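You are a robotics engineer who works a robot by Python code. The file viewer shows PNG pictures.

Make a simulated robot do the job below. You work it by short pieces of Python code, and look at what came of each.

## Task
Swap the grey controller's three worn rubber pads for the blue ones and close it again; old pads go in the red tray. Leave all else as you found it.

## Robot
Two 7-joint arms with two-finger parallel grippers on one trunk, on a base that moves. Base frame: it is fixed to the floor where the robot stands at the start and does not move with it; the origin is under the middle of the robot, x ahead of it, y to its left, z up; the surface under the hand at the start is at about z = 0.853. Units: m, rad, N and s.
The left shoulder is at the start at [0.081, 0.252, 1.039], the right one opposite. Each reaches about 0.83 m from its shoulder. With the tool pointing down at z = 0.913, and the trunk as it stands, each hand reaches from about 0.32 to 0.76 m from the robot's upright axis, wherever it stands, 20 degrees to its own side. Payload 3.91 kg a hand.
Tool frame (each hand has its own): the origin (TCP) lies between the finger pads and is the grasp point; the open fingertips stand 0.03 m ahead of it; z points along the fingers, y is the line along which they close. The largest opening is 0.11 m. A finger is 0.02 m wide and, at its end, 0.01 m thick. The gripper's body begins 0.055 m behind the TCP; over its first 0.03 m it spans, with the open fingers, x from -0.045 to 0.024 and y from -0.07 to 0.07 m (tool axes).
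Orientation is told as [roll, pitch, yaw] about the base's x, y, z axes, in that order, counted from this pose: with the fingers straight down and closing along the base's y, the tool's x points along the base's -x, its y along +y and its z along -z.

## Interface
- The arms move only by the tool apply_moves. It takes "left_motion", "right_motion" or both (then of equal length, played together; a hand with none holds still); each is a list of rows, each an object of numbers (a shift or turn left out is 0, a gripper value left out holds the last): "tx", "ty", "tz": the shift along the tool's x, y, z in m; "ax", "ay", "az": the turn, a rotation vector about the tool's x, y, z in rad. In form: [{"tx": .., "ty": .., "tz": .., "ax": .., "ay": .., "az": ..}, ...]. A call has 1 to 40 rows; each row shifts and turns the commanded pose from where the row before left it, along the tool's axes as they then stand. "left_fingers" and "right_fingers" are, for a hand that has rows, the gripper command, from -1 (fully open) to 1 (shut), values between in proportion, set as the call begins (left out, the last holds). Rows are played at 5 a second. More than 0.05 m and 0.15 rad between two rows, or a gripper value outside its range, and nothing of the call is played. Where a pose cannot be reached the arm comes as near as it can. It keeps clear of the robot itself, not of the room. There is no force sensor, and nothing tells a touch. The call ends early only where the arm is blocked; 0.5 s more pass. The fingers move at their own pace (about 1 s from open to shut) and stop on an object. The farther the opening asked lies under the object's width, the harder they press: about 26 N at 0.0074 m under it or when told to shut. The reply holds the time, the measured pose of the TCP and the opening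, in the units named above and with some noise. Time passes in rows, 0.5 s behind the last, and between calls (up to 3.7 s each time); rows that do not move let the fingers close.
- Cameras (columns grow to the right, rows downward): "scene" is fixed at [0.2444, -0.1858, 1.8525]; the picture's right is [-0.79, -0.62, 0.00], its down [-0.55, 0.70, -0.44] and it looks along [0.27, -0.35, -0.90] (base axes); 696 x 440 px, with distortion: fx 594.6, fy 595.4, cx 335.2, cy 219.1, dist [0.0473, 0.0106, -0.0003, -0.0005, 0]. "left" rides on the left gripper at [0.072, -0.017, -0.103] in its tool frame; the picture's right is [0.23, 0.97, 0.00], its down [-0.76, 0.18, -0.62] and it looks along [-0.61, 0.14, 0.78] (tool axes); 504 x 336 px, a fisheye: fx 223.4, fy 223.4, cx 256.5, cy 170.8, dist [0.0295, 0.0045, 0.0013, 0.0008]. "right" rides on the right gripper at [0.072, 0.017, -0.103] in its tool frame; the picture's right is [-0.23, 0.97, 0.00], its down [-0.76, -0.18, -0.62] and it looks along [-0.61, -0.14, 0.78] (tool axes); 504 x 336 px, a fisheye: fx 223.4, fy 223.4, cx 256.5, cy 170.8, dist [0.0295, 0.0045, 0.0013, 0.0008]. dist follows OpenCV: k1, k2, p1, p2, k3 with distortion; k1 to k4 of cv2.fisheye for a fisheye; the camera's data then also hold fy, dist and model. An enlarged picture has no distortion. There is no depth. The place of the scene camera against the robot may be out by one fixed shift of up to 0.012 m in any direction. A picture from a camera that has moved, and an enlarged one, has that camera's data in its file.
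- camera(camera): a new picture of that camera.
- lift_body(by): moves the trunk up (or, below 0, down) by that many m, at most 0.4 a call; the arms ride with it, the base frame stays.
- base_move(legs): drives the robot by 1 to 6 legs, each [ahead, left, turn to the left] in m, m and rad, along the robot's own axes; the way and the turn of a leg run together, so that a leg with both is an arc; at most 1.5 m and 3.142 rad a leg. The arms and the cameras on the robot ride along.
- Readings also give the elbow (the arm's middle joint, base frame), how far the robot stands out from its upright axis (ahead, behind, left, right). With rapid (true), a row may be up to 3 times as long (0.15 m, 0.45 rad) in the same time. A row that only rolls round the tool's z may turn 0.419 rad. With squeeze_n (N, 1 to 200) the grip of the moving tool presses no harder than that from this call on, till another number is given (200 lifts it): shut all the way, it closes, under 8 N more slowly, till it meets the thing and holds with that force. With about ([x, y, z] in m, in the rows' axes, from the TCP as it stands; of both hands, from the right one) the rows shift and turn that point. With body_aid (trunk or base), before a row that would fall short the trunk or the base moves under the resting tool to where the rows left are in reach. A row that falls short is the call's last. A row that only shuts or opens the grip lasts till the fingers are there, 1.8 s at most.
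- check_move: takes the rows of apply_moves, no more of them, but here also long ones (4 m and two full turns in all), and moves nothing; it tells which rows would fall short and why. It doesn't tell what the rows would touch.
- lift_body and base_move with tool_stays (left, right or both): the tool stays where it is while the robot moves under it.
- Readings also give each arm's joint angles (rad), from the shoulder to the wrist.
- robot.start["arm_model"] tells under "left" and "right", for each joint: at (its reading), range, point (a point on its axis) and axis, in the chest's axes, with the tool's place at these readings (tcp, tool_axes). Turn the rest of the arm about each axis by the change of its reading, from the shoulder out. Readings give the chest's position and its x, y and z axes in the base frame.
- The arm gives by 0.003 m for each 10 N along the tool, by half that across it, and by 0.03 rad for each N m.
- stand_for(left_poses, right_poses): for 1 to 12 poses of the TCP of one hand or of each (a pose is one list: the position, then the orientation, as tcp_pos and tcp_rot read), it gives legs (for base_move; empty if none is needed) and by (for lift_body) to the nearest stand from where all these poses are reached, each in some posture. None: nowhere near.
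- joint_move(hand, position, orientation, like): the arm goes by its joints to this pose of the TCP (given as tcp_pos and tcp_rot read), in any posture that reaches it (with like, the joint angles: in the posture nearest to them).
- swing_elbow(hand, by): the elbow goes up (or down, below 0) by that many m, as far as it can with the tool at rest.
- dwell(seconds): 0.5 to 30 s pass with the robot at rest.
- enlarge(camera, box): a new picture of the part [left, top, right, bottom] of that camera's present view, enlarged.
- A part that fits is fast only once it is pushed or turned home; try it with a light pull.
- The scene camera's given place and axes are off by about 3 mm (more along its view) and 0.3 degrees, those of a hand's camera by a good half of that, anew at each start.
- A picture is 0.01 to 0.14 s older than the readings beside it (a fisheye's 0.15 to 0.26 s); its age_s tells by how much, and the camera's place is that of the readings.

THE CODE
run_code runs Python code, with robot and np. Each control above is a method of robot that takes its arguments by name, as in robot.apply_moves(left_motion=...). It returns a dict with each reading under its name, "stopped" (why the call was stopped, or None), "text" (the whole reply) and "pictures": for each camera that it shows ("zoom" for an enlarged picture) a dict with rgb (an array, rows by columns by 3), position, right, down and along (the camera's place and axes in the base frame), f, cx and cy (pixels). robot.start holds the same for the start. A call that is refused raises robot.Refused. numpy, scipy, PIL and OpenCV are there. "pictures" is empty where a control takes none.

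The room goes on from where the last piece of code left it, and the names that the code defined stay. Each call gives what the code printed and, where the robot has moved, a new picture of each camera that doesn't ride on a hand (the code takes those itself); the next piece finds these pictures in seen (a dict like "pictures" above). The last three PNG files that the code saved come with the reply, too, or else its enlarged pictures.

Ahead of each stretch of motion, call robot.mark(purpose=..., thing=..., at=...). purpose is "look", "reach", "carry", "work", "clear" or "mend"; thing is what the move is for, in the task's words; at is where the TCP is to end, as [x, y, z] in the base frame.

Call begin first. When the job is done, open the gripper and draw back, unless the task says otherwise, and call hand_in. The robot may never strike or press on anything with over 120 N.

Request:
begin()

```text
The code runs in /workdir/runs/start0.
t: 0.0
left_tcp_pos: [0.4976, -0.0108, 1.0386]
left_tcp_rot: [0.0, 0.001, 0.0]
left_grip_width: 0.1101
left_joint angles: [2.438, 0.131, -1.367, 1.396, -1.328, 1.848, -1.813]
left_elbow: [0.3994, 0.2662, 1.1395]
right_tcp_pos: [0.3783, -0.3963, 1.0549]
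right_tcp_rot: [0.0, 0.001, 0.0]
right_grip_width: 0.1101
right_joint angles: [0.56, 2.033, 0.408, 2.026, 2.152, -1.672, 0.588]
right_elbow: [0.1126, -0.5454, 1.1971]
trunk travel left (down, up): [-0.3, 0.214]
robot x, y, heading: [-0.0, 0.0002, -0.0]
stands out: [0.543, 0.316, 0.335, 0.624]
chest position: [0.0641, -0.0003, 1.0487]
chest axes: [[0.8328, 0.0, -0.5536], [0.0, 1.0, 0.0], [0.5536, 0.0, 0.8328]]
at 0 s; pictures: scene
```

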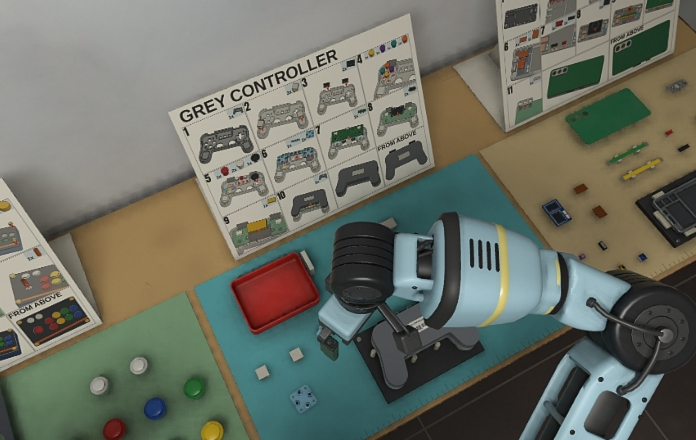

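```python
import numpy as np, cv2
from PIL import Image
def save(p,name,scale=1):
    im=Image.fromarray(p['rgb'] if isinstance(p,dict) else p)
    if scale!=1: im=im.resize((int(im.width*scale),int(im.height*scale)),Image.LANCZOS)
    im.save(name)
print(robot.start.keys())
print({k:v for k,v in robot.start['pictures']['scene'].items() if k!='rgb'})
r=robot.enlarge(camera='scene',box=[160,0,450,270])
print(r['text']); print({k:(v if k!='rgb' else v.shape) for k,v in r['pictures']['zoom'].items()})
save(r['pictures']['zoom'],'a.png')
L=robot.camera(camera='left')['pictures']['left']; save(L,'l.png',2)
R=robot.camera(camera='right')['pictures']['right']; save(R,'r.png',2)
print({k:v for k,v in R.items() if k!='rgb'})
print(robot.start['arm_model'])
```

```text
dict_keys(['stopped', 'text', 't', 'left_tcp_pos', 'left_tcp_rot', 'left_grip_width', 'left_joint angles', 'left_elbow', 'right_tcp_pos', 'right_tcp_rot', 'right_grip_width', 'right_joint angles', 'right_elbow', 'trunk travel left (down, up)', 'robot x, y, heading', 'stands out', 'chest position', 'chest axes', 'pictures', 'arm_model'])
{'position': array([ 0.2444, -0.1858,  1.8525]), 'right': array([-0.7852, -0.6192,  0.    ]), 'down': array([-0.5549,  0.7037, -0.4437]), 'along': array([ 0.2747, -0.3484, -0.8962]), 'f': 594.6, 'cx': 335.2, 'cy': 219.1, 'fy': 595.4, 'dist': array([ 0.0473,  0.0106, -0.0003, -0.0005,  0.    ]), 'model': 'radial', 'age_s': 0.07}
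1.64 times; it has an f, cx and cy of its own
{'position': array([ 0.2444, -0.1858,  1.8525]), 'right': array([-0.7852, -0.6192,  0.    ]), 'down': array([-0.5549,  0.7037, -0.4437]), 'along': array([ 0.2747, -0.3484, -0.8962]), 'f': 977.4, 'cx': 397.0, 'cy': 357.0, 'age_s': 0.07, 'rgb': (441, 696, 3)}
{'position': array([ 0.3067, -0.3801,  1.1569]), 'right': array([2.278e-01, 9.737e-01, 1.000e-04]), 'down': array([ 0.7613, -0.1781,  0.6236]), 'along': array([ 0.6072, -0.1419, -0.7818]), 'f': 223.4, 'cx': 256.5, 'cy': 170.8, 'fy': 223.4, 'dist': array([0.0295, 0.0045, 0.0013, 0.0008]), 'model': 'fisheye', 'age_s': 0.167}
{'left': {'at': [2.43805, 0.1316, -1.36694, 1.39714, -1.32854, 1.84848, -1.81322], 'range': [[-1.15192, 2.96706], [-0.40143, 2.56563], [-2.56563, 2.56563], [0.03491, 2.51327], [-2.86234, 2.86234], [-2.00713, 2.00713], [-3.00197, 3.00197]], 'point': [[0.02, 0.182, 0.0], [0.02, 0.252, 0.0], [0.084, 0.2651, 0.0755], [0.2313, 0.2665, 0.2584], [0.2546, 0.1837, 0.3146], [0.2631, -0.0114, 0.389], [0.2936, -0.0114, 0.3432]], 'axis': [[0.0, -1.0, 0.0], [-0.7625, 0.0, 0.647], [-0.6414, -0.1311, -0.7559], [0.7639, -0.2008, -0.6133], [-0.0406, 0.9335, -0.3561], [0.8085, 0.2401, 0.5373], [-0.5535, 0.0, 0.8328]], 'slides': [False, False, False, False, False, False, False], 'tcp': [0.3683, -0.0114, 0.2308], 'tool_axes': [[-0.8328, -0.0001, -0.5535], [-0.0001, 1.0, -0.0001], [0.5535, 0.0, -0.8328]]}, 'right': {'at': [0.56077, 2.03261, 0.40806, 2.02563, 2.15112, -1.67255, 0.58818], 'range': [[-1.15192, 2.96706], [-0.40143, 2.56563], [-2.56563, 2.56563], [0.03491, 2.51327], [-2.86234, 2.86234], [-2.00713, 2.00713], [-3.00197, 3.00197]], 'point': [[0.02, -0.182, 0.0], [0.02, -0.252, 0.0], [-0.0037, -0.3414, 0.0377], [-0.0412, -0.5446, 0.1492], [0.0224, -0.5122, 0.2232], [0.1545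, -0.3968, 0.3366], [0.185, -0.3968, 0.2908]], 'axis': [[0.0, -1.0, 0.0], [-0.8469, 0.0, -0.5318], [-0.2369, -0.8953, 0.3773], [-0.7731, 0.4089, 0.4848], [0.6326, 0.5522, 0.543], [0.4621, -0.8318, 0.3075], [0.554, 0.0, -0.8325]], 'slides': [False, False, False, False, False, False, False], 'tcp': [0.2598, -0.3968, 0.1784], 'tool_axes': [[-0.8325, -0.0003, -0.554], [-0.0002, 1.0, -0.0001], [0.554, 0.0, -0.8325]]}}
at 0 s; pictures: a.png, l.png, r.png
```

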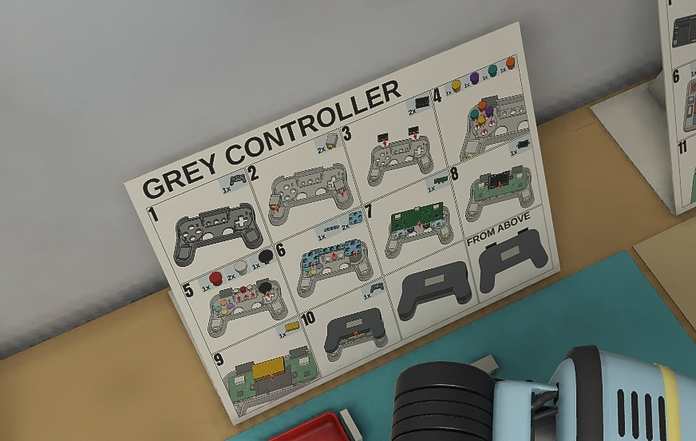

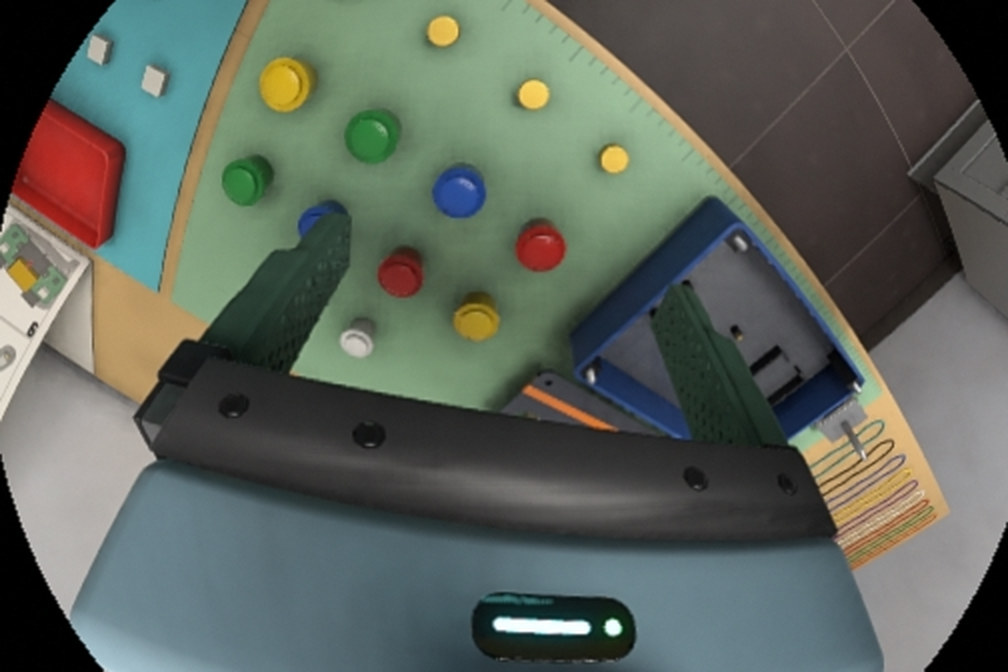

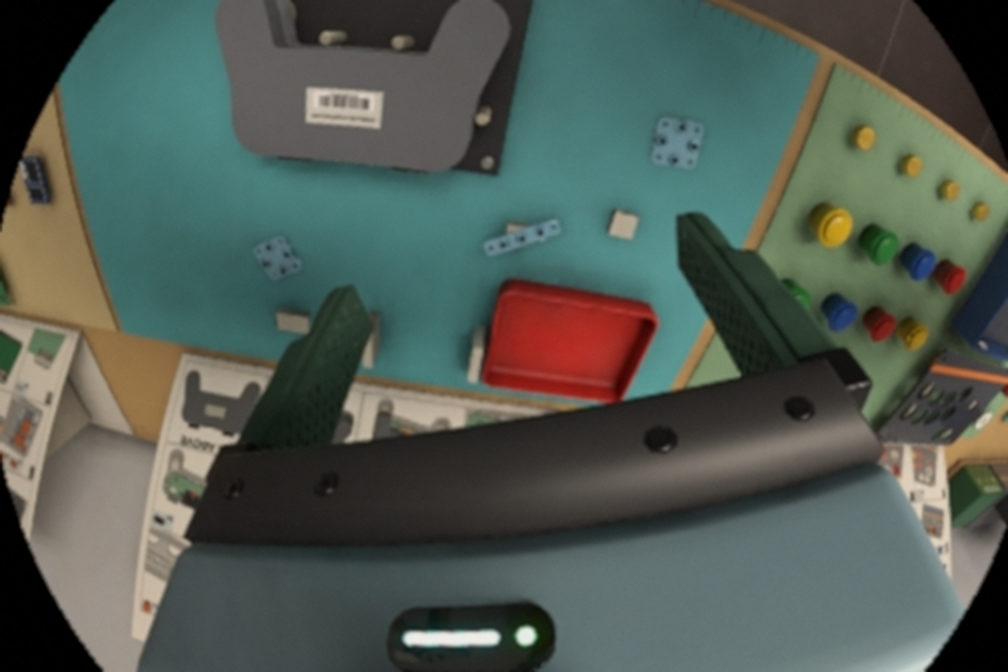

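```python
def zoom(cam,box,name=None,scale=1):
    r=robot.enlarge(camera=cam,box=[int(b) for b in box]); p=r['pictures']['zoom']
    if name: save(p,name,scale)
    return p
# rectified sheet from multiple zooms
zs=[]
for (x,y) in [(165,70),(260,35),(330,10),(190,130),(270,95),(335,70),(200,195),(275,165),(335,125)]:
    zs.append(zoom('scene',[x,y,x+116,y+74]))
print([z['f'] for z in zs])
```

```text
[3553.7, 3576.3, 3577.4, 3545.8, 3557.6, 3557.6, 3545.8, 3545.8, 3549.7]
at 0 s; pictures: 011_zoom.png, 012_zoom.png, 013_zoom.png
```

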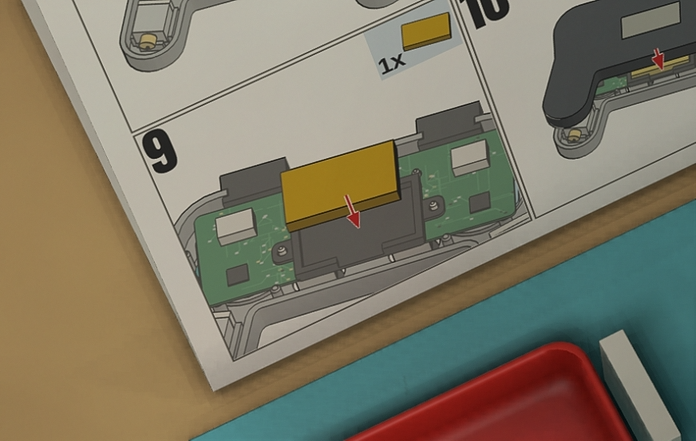

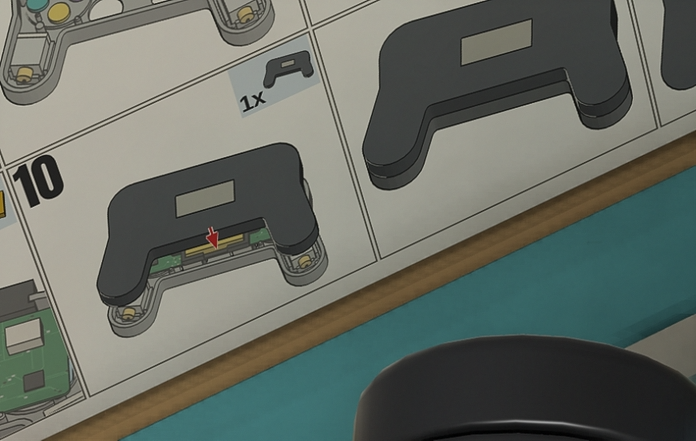

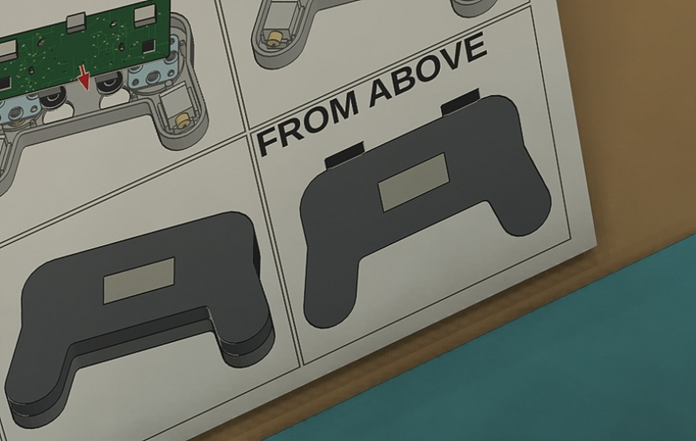

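```python
S=robot.start['pictures']['scene']
def Kof(p): return np.array([[p['f'],0,p['cx']],[0,p.get('fy',p['f']),p['cy']],[0,0,1.]])
def Rof(p): return np.array([p['right'],p['down'],p['along']])
def ray(p,u,v):
    pt=np.array([[[u,v]]],float)
    m=p.get('model')
    if m=='fisheye': x,y=cv2.fisheye.undistortPoints(pt,Kof(p),np.array(p['dist']))[0,0]
    elif m=='radial': x,y=cv2.undistortPoints(pt,Kof(p),np.array(p['dist']))[0,0]
    else: x,y=(u-p['cx'])/p['f'],(v-p['cy'])/p['f']
    d=Rof(p).T@np.array([x,y,1.]); return d/np.linalg.norm(d)
def hit(p,u,v,z):
    d=ray(p,u,v); o=np.array(p['position']); return o+d*(z-o[2])/d[2]
def proj(p,P):
    P=np.atleast_2d(np.array(P,float)); c=(P-np.array(p['position']))@Rof(p).T
    m=p.get('model')
    if m=='fisheye':
        r=np.hypot(c[:,0],c[:,1]); th=np.arctan2(r,c[:,2]); k=p['dist']
        td=th*(1+k[0]*th**2+k[1]*th**4+k[2]*th**6+k[3]*th**8)
        s=td/np.maximum(r,1e-9); x=c[:,0]*s; y=c[:,1]*s
    else:
        x=c[:,0]/c[:,2]; y=c[:,1]/c[:,2]
        if m=='radial':
            k1,k2,p1,p2,k3=p['dist']; r2=x*x+y*y; g=1+k1*r2+k2*r2**2+k3*r2**3
            x,y=x*g+2*p1*x*y+p2*(r2+2*x*x), y*g+p1*(r2+2*y*y)+2*p2*x*y
    return np.stack([p['f']*x+p['cx'],p.get('fy',p['f'])*y+p['cy']],1)
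def warp(ps,Pw):
    H,W=Pw.shape[:2]; acc=np.zeros((H,W,3)); wt=np.zeros((H,W,1))
    for p in ps:
        uv=proj(p,Pw.reshape(-1,3)).reshape(H,W,2).astype(np.float32)
        h,w=p['rgb'].shape[:2]
        im=cv2.remap(p['rgb'],uv[...,0],uv[...,1],cv2.INTER_CUBIC)
        m=np.clip(np.minimum(np.minimum(uv[...,0]-2,w-3-uv[...,0]),np.minimum(uv[...,1]-2,h-3-uv[...,1])),0,30)[...,None]
        acc+=im*m; wt+=m
    return (acc/np.maximum(wt,1e-6)).astype(np.uint8)
zs=[]
for x in (160,240,320,360):
    for y in (5,60,115,170,200):
        zs.append(zoom('scene',[x,y,x+116,y+73]))
c=[(169,111),(412,13),(437,166),(235,260)]
rs=[ray(S,*q) for q in c]
# parallelogram: a0*r0 + a2*r2 = a1*r1 + a3*r3
A=np.stack([-rs[1],rs[2],-rs[3]],1); a=np.linalg.solve(A,-rs[0]); Ps=[rs[0],a[0]*rs[1],a[1]*rs[2],a[2]*rs[3]]
sc=(0.853-S['position'][2])/Ps[3][2]; Ps=[S['position']+sc*q for q in Ps]; print(np.round(Ps,3))
W=2400; Hh=int(W*np.linalg.norm(Ps[3]-Ps[0])/np.linalg.norm(Ps[1]-Ps[0]))
uu,vv=np.meshgrid(np.linspace(0,1,W),np.linspace(0,1,Hh))
Pw=Ps[0]+uu[...,None]*(Ps[1]-Ps[0])+vv[...,None]*(Ps[3]-Ps[0])
sheet=warp(zs,Pw); print(sheet.shape)
save(sheet[:Hh*7//10,:W//2],'a.png'); save(sheet[:Hh*7//10,W//2:],'b.png'); save(sheet[Hh*6//10:],'c.png',0.7)
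```

```text
[[ 0.784 -0.462  1.11 ]
 [ 0.607 -0.851  1.114]
 [ 0.465 -0.787  0.856]
 [ 0.642 -0.397  0.853]]
(1686, 2400, 3)
at 0 s; pictures: a.png, b.png, c.png
```

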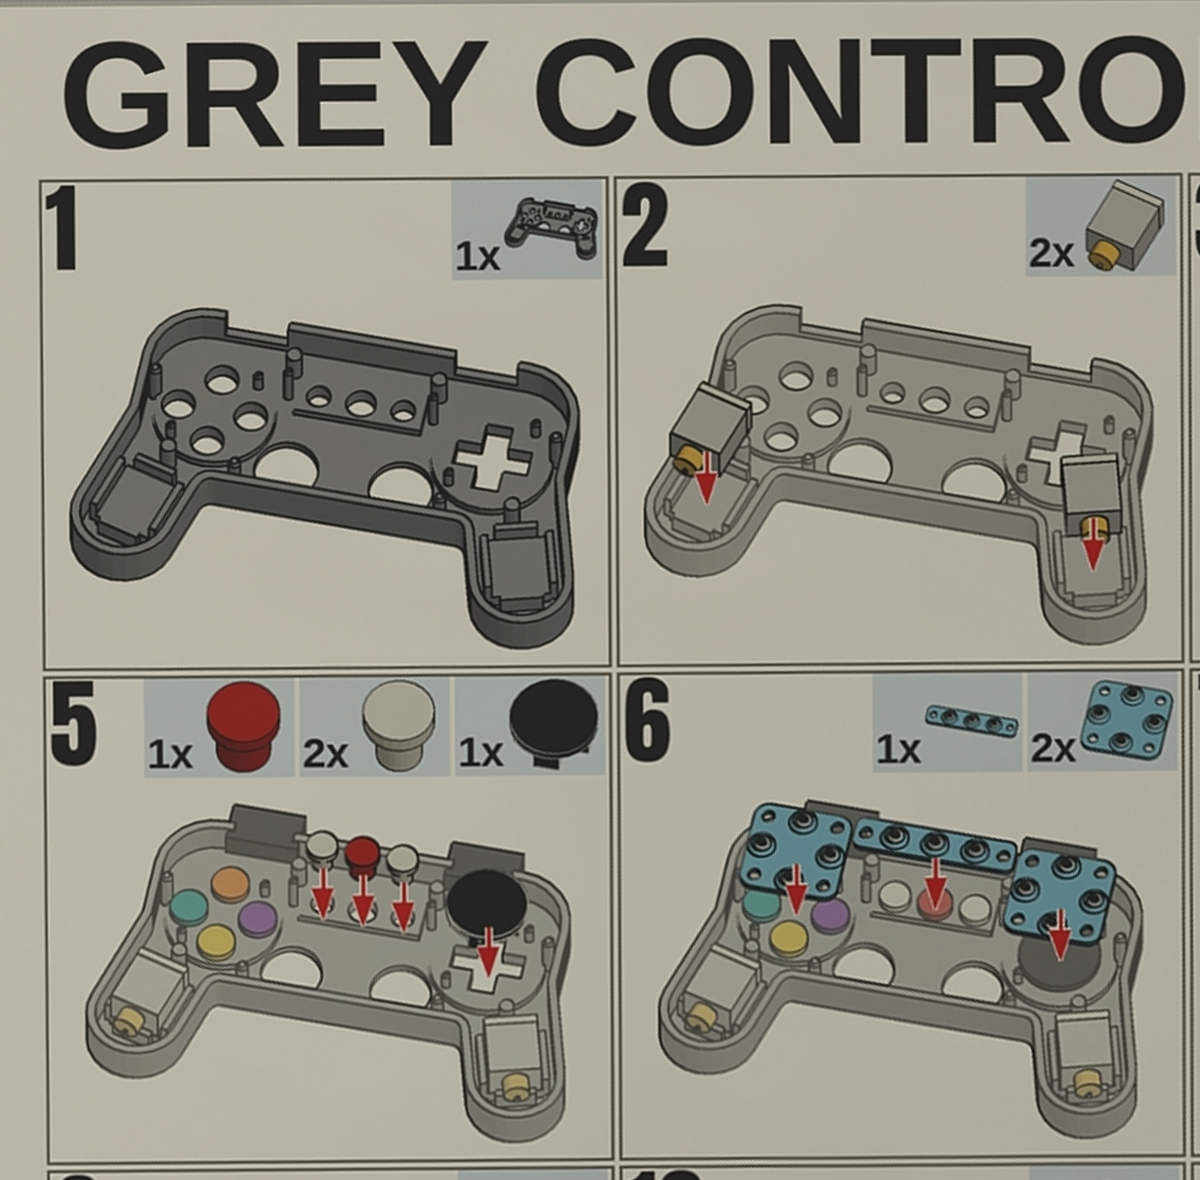

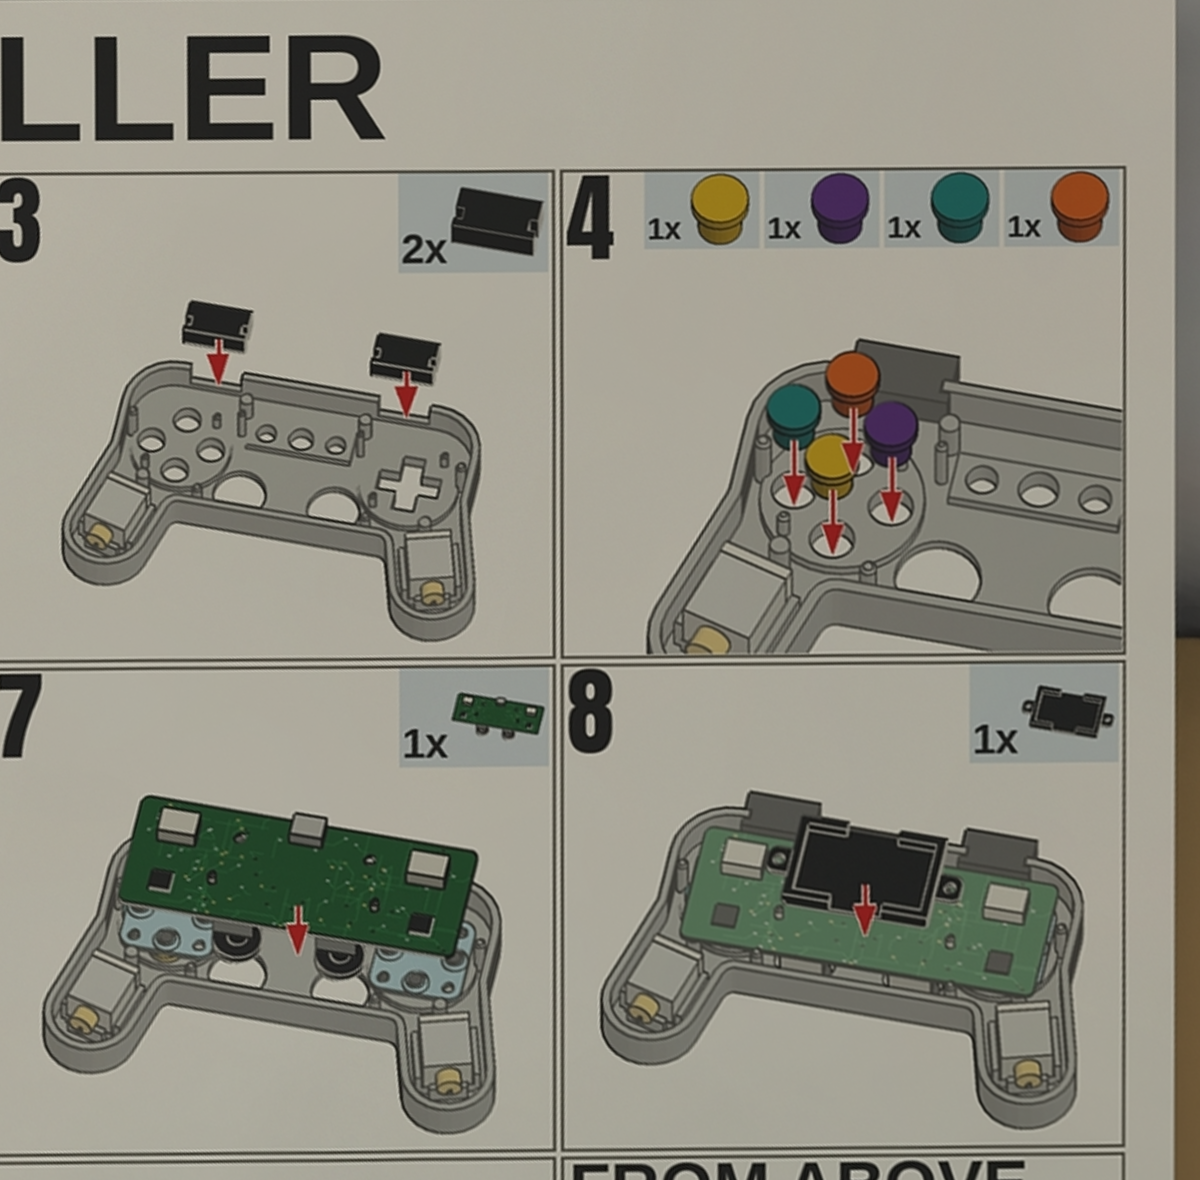

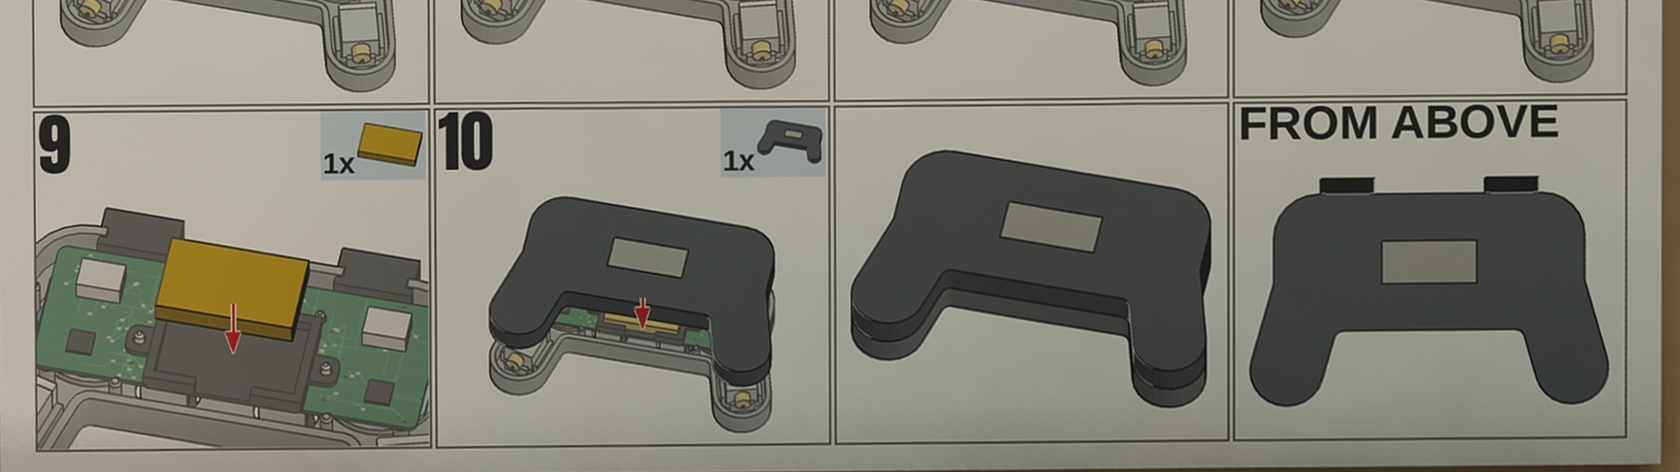

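```python
z1=zoom('scene',[345,290,495,410],'a.png',1.5)
z2=zoom('scene',[220,300,370,430],'b.png',1.5)
z3=zoom('right',[90,0,290,133],'c.png',1.5)
```

```text
at 0 s; pictures: a.png, b.png, c.png
```

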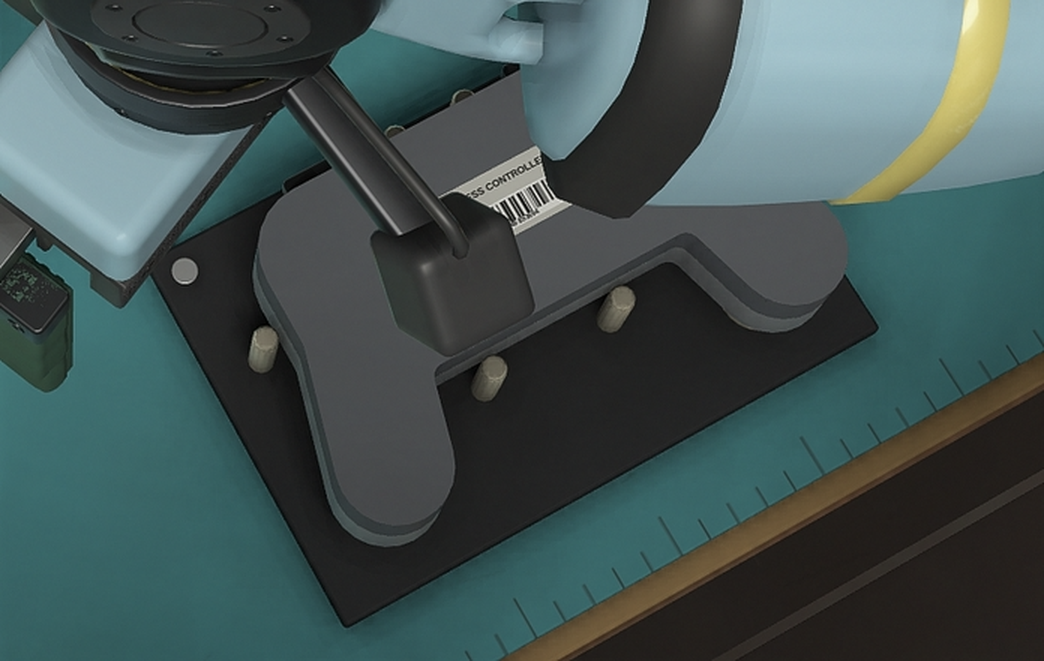

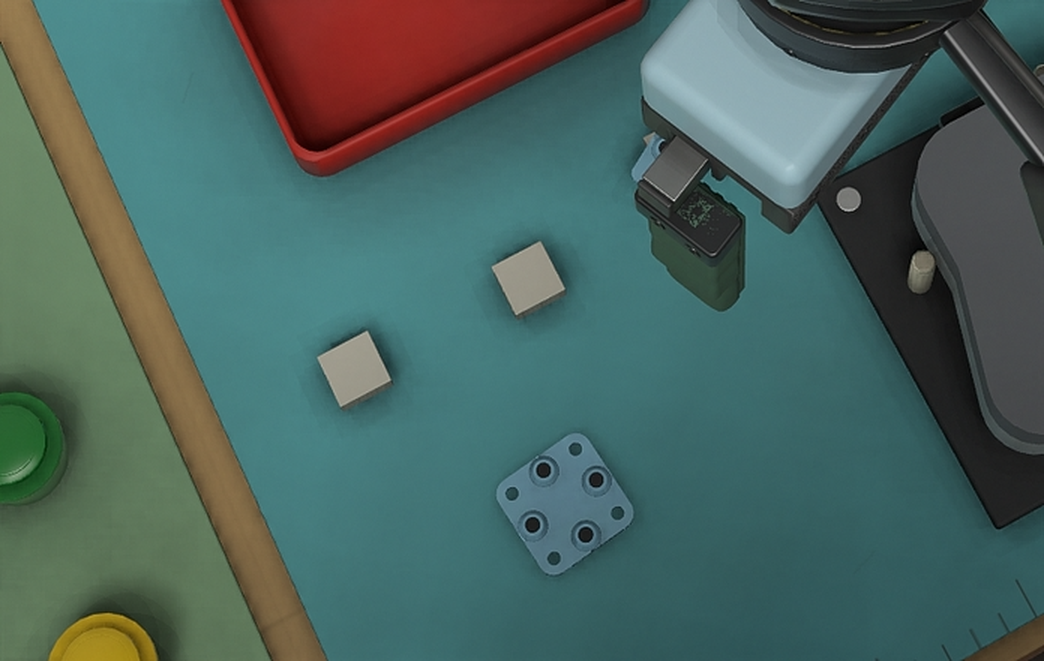

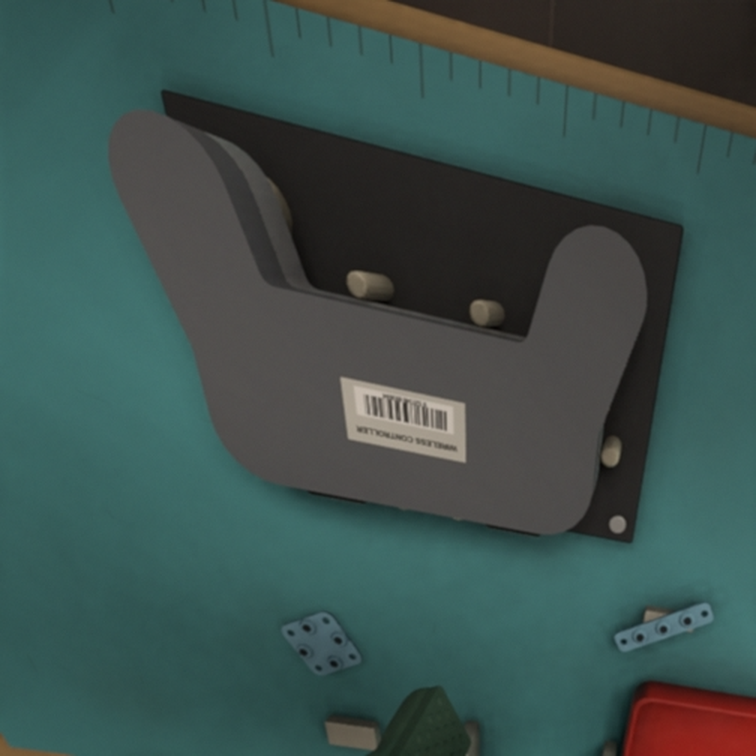

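```python
from PIL import ImageDraw
def ortho(ps,x0,x1,y0,y1,z,res=0.0005,grid=0.05,name=None):
    xs=np.arange(x1,x0,-res); ys=np.arange(y1,y0,-res)
    Y,X=np.meshgrid(ys,xs); Pw=np.stack([X,Y,np.full_like(X,z)],-1)
    im=Image.fromarray(warp(ps,Pw)); d=ImageDraw.Draw(im)
    if grid:
        for x in np.arange(np.ceil(x0/grid)*grid,x1,grid):
            v=(x1-x)/res; d.line([0,v,12,v],fill=(255,255,0)); d.text((14,v-5),f'{x:.3f}',fill=(255,255,0))
            for y in np.arange(np.ceil(y0/grid)*grid,y1,grid):
                u=(y1-y)/res; d.line([u-3,v,u+3,v],fill=(255,255,0)); d.line([u,v-3,u,v+3],fill=(255,255,0))
        for y in np.arange(np.ceil(y0/grid)*grid,y1,grid):
            u=(y1-y)/res; d.text((u-15,2),f'{y:.3f}',fill=(255,255,0))
    if name: im.save(name)
    return np.array(im)
sc0=[zoom('scene',[x,y,x+116,y+73]) for x in (190,290,390,480) for y in (170,235,300,365)]
rc0=[zoom('right',[x,y,x+110,y+110]) for x in (30,120,210,300) for y in (0,90)]
print(rc0[0]['rgb'].shape,rc0[0]['f'])
ortho(sc0,0.12,0.68,-0.85,-0.2,0.853,name='a.png');
ortho(rc0,0.12,0.68,-0.85,-0.2,0.853,name='b.png');
```

```text
(504, 504, 3) 273.9
at 0 s; pictures: a.png, b.png
```

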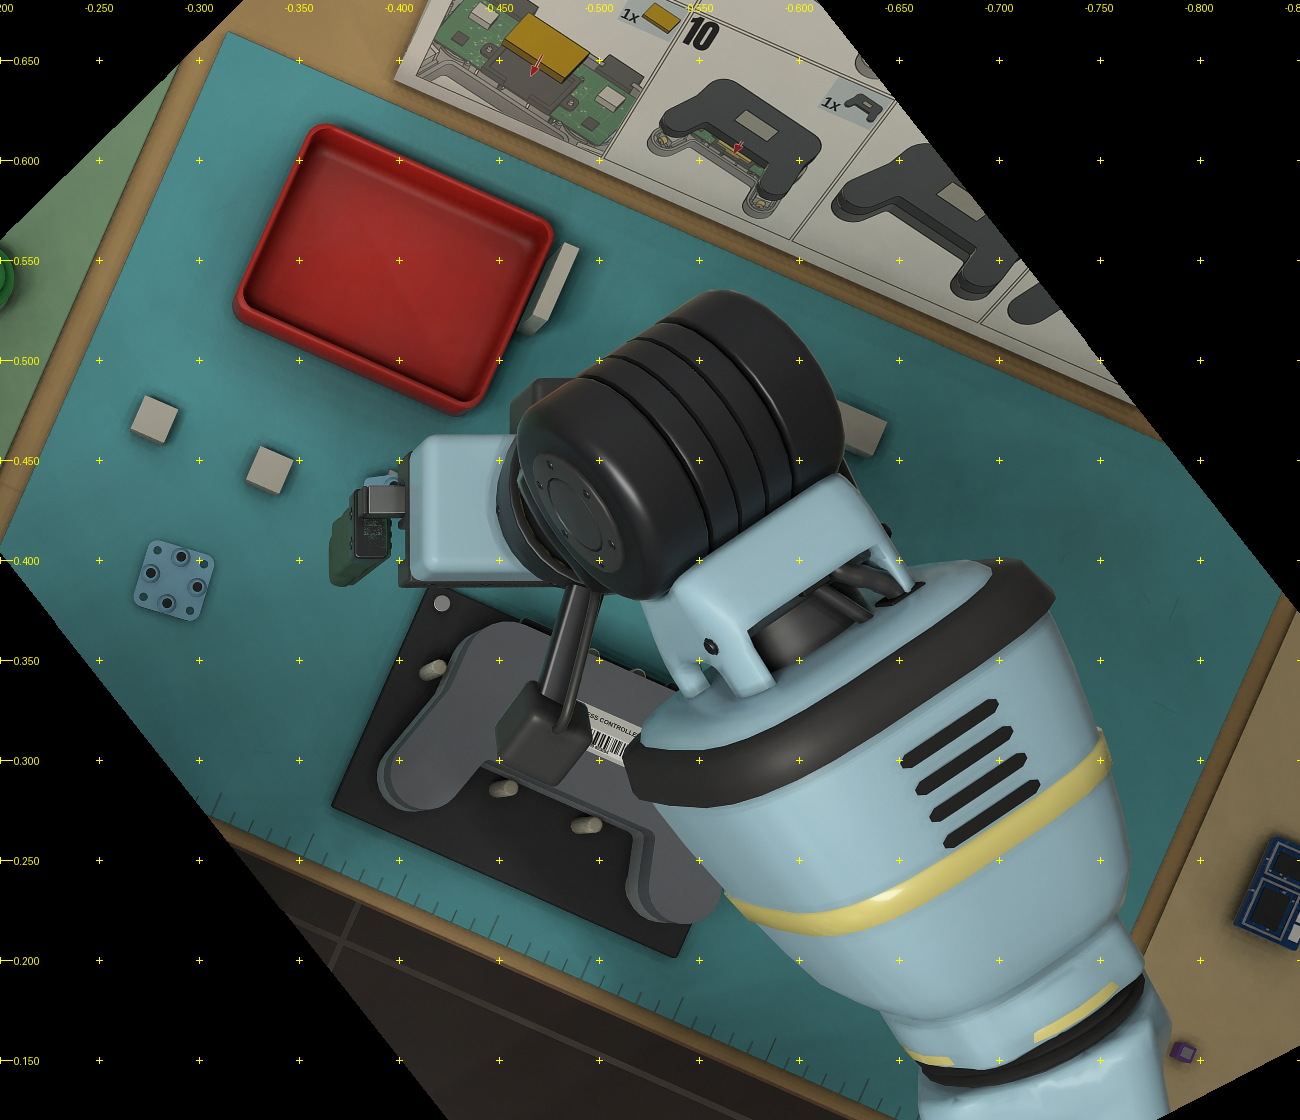

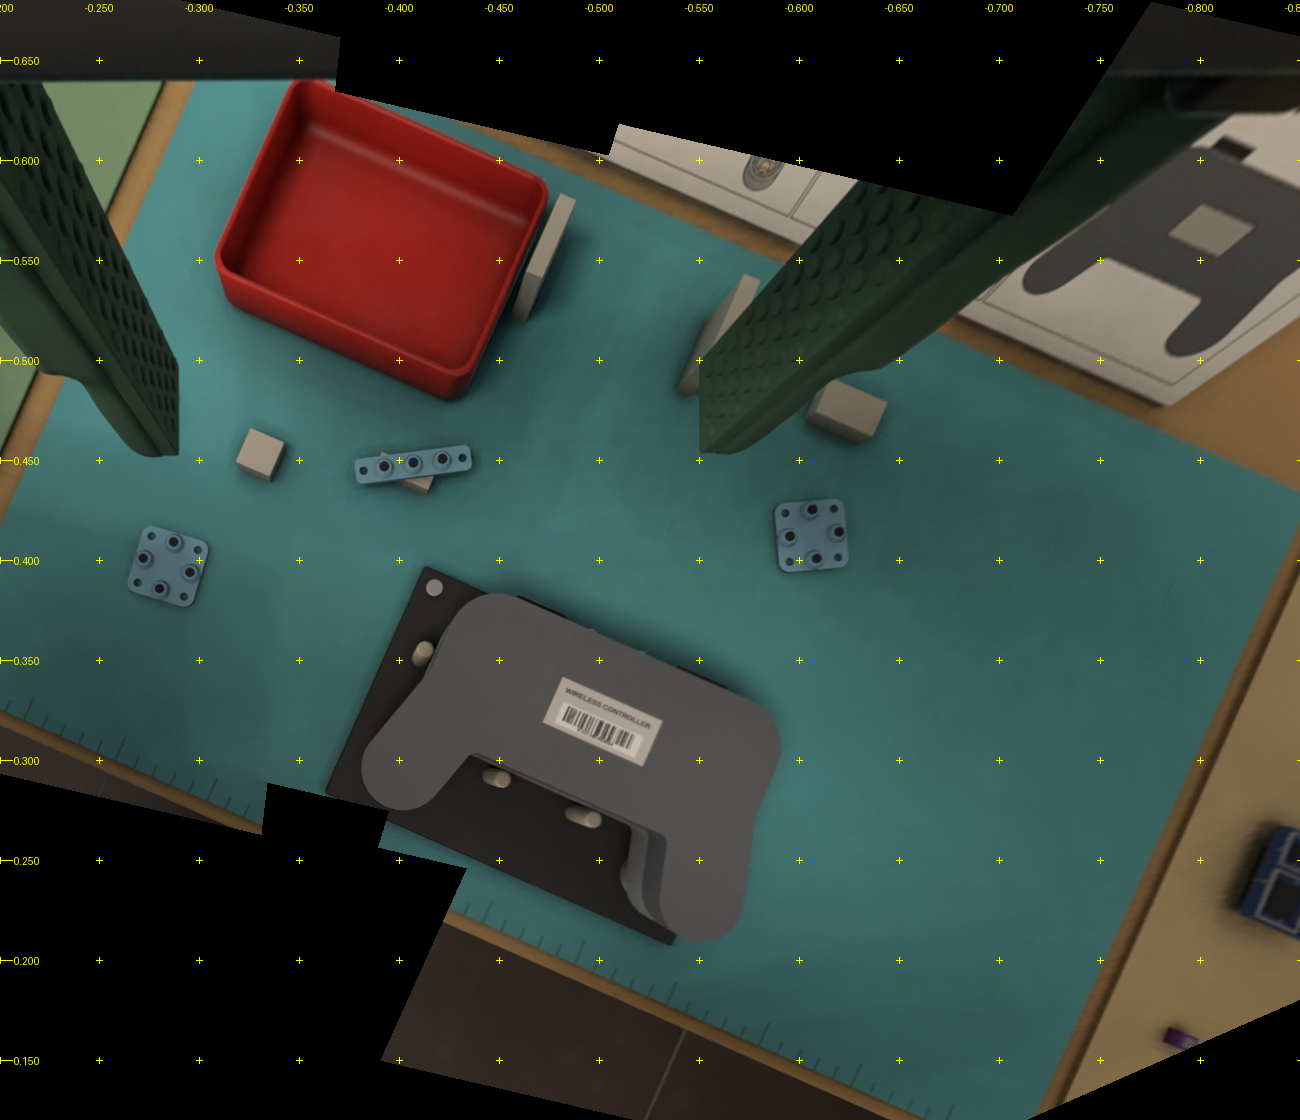

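```python
from scipy.spatial.transform import Rotation as Rot, Slerp
from scipy.optimize import least_squares
import pickle, time
R0=np.diag([-1.,1,-1])
def RM(rpy): return Rot.from_euler('xyz',rpy).as_matrix()@R0
def RY(deg): return RM([0,0,np.radians(deg)])
def rpy(R): return Rot.from_matrix(R@R0).as_euler('xyz')
state=dict(robot.start)
cmd={'p':np.array(state['right_tcp_pos'],float),'R':RM(state['right_tcp_rot'])}
def rows_from(poses,p=None,R=None):
    p=cmd['p'] if p is None else p; R=cmd['R'] if R is None else R
    rows=[]
    for (q,Q) in poses:
        t=R.T@(q-p); a=Rot.from_matrix(R.T@Q).as_rotvec()
        rows.append(dict(tx=float(t[0]),ty=float(t[1]),tz=float(t[2]),ax=float(a[0]),ay=float(a[1]),az=float(a[2])))
        p,R=q,Q
    return rows
def fing(w): return float(np.clip(1-2*w/0.11,-1,1))
r=robot.dwell.__doc__; print(r)
print(state['right_tcp_pos'],state['right_tcp_rot'],type(state['right_tcp_pos']))
for yaw in (66.3,-113.7,-23.7):
    rows=rows_from([(np.array([0.315,-0.48,0.99]),RY(yaw)),(np.array([0.315,-0.48,0.91]),RY(yaw))])
    print(yaw,robot.check_move(right_motion=rows)['text'])
z=0.905
a=ortho(sc0,0.2,0.4,-0.6,-0.36,z,res=0.00025,grid=0.02,name='a.png');
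b=ortho(rc0,0.2,0.4,-0.6,-0.36,z,res=0.00025,grid=0.02,name='b.png');
```

```text
None
[0.3783, -0.3963, 1.0549] [0.0, 0.001, 0.0] <class 'list'>
66.3 every row is in reach
-113.7 every row is in reach
-23.7 every row is in reach
at 0 s; pictures: scene, a.png, b.png
```

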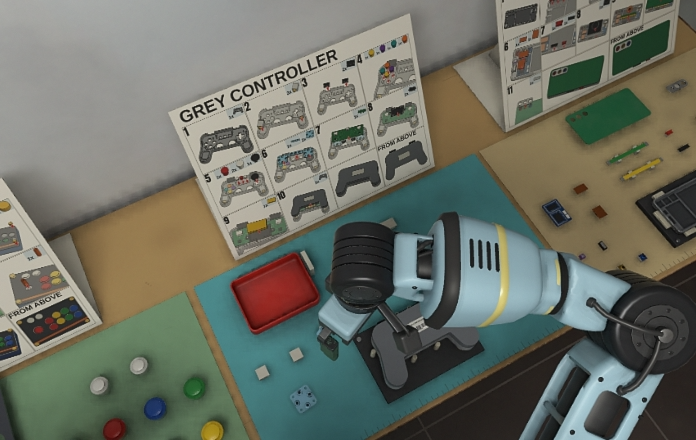

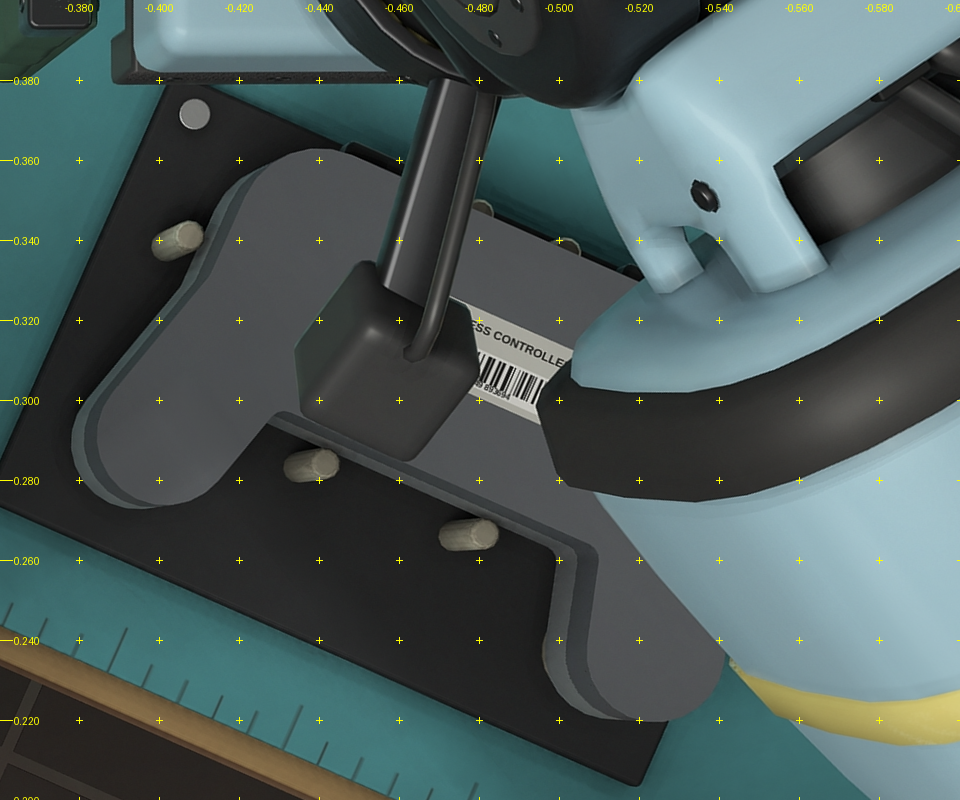

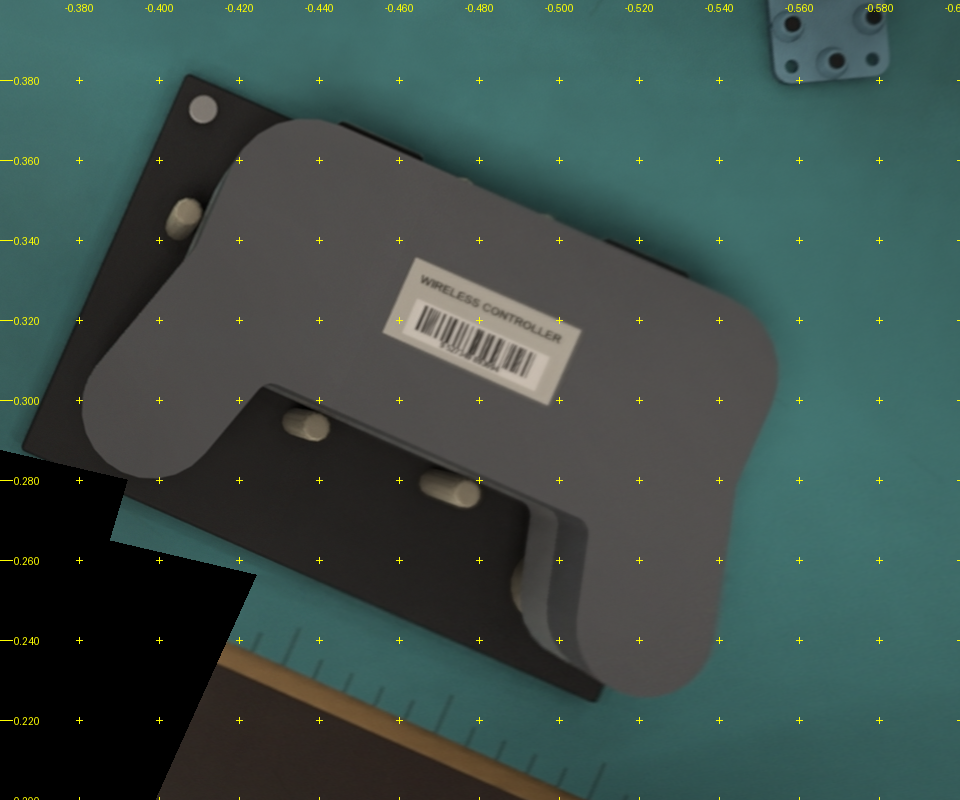

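```python
TH=-23.7
def path(wps,v=0.035,w=0.12,blend=0.025,minrows=2):
    """wps: list of (p,R); smooth path with rounded corners and eased ends"""
    P=[cmd['p']]+[np.array(a,float) for a,_ in wps]; Q=[cmd['R']]+[b for _,b in wps]
    seg=[max(np.linalg.norm(P[i+1]-P[i]),Rot.from_matrix(Q[i].T@Q[i+1]).magnitude()*v/w,1e-6) for i in range(len(P)-1)]
    s=np.r_[0,np.cumsum(seg)]; sl=Slerp(s,Rot.from_matrix(np.array(Q))); P=np.array(P)
    def lin(t): return np.array([np.interp(t,s,P[:,k]) for k in range(3)])
    def pos(t):
        for i in range(1,len(s)-1):
            b=min(blend,seg[i-1]/2,seg[i]/2)
            if abs(t-s[i])<b:
                k=(t-s[i]+b)/(2*b); return (1-k)**2*lin(s[i]-b)+2*k*(1-k)*P[i]+k*k*lin(s[i]+b)
        return lin(t)
    n=max(minrows,int(np.ceil(s[-1]/v))+2)
    sp=np.ones(n)
    if n>=5: sp[0]=0.4; sp[1]=0.8; sp[-1]=0.3; sp[-2]=0.65
    elif n>=3: sp[0]=0.6; sp[-1]=0.5
    ts=np.minimum(np.cumsum(sp)/sp.sum()*s[-1],s[-1])
    return [(pos(t),sl([t]).as_matrix()[0]) for t in ts]
log=[]
def meas(r=None):
    r=r or state
    return np.array(r['right_tcp_pos'],float),RM(r['right_tcp_rot'])
def play(poses,width=None,sq=None,quiet=False,**kw):
    global state
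    rows=rows_from(poses); a=dict(right_motion=rows,**kw)
    if width is not None: a['right_fingers']=fing(width)
    if sq is not None: a['squeeze_n']=sq
    r=robot.apply_moves(**a); state=r
    cmd['p'],cmd['R']=poses[-1]
    p,R=meas(r); log.append((r['t'],cmd['p'].copy(),cmd['R'].copy(),p,R,r['right_grip_width']))
    if r['stopped'] : print('STOPPED',r['stopped'],r['text'])
    if not quiet: print('t',r['t'],'n',len(rows),'tcp',p,'rot deg',np.round(np.degrees(r['right_tcp_rot']),2),'err mm',np.round((p-cmd['p'])*1e3,2),'w',r['right_grip_width'],'q',r['right_joint angles'])
    return r
def go(wps,width=None,sq=None,quiet=False,**kw): return play(path(wps,**kw),width,sq,quiet)
def grip(width,sq=None,n=1): return play([(cmd['p'],cmd['R'])]*n,width,sq)
views={}
def snap(name,boxes=None):
    full=robot.camera(camera='right')['pictures']['right']
    boxes=boxes or [(x,y,x+110,y+110) for x in (110,200,290) for y in (20,110)]
    zs=[zoom('right',b) for b in boxes]
    views[name]=dict(full=full,zs=zs,tcp=meas(),w=state['right_grip_width'],cmd=(cmd['p'].copy(),cmd['R'].copy()))
    return views[name]
views['v0']=dict(full=R,zs=rc0,tcp=meas(),w=0.11)
robot.mark(purpose='reach',thing="grey controller's back shell",at=[0.317,-0.481,0.928])
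r=go([([0.317,-0.481,0.985],RY(TH+90))],width=0.085)
print(r['text'])
v=snap('v1'); save(v['full'],'a.png',2)
ortho(v['zs'],0.2,0.44,-0.6,-0.34,0.907,res=0.00025,grid=0.02,name='b.png');
```

```text
t 2.8 n 12 tcp [ 0.3186 -0.4815  0.9837] rot deg [-6.000e-02 -1.100e-01  6.652e+01] err mm [ 1.6 -0.5 -1.3] w 0.0853 q [1.422, 1.906, -0.548, 2.159, 1.934, -1.702, -0.766]
t: 2.8
left_tcp_pos: [0.4976, -0.0108, 1.0386]
left_tcp_rot: [0.0, 0.001, 0.0]
left_grip_width: 0.1101
left_joint angles: [2.435, 0.133, -1.368, 1.398, -1.33, 1.847, -1.813]
left_elbow: [0.3994, 0.2662, 1.1395]
right_tcp_pos: [0.3186, -0.4815, 0.9837]
right_tcp_rot: [-0.001, -0.002, 1.161]
right_grip_width: 0.0853
right_joint angles: [1.422, 1.906, -0.548, 2.159, 1.934, -1.702, -0.766]
right_elbow: [0.0262, -0.5724, 1.1193]
right joints allow a turn about the tool's z of: [4.189, -2.269]
trunk travel left (down, up): [-0.3, 0.214]
robot x, y, heading: [-0.0, 0.0002, -0.0]
stands out: [0.544, 0.315, 0.335, 0.645]
chest position: [0.0638, -0.0002, 1.0513]
chest axes: [[0.8333, 0.0, -0.5528], [0.0, 1.0, 0.0], [0.5528, 0.0, 0.8333]]
at 3 s; pictures: scene, a.png, b.png
```

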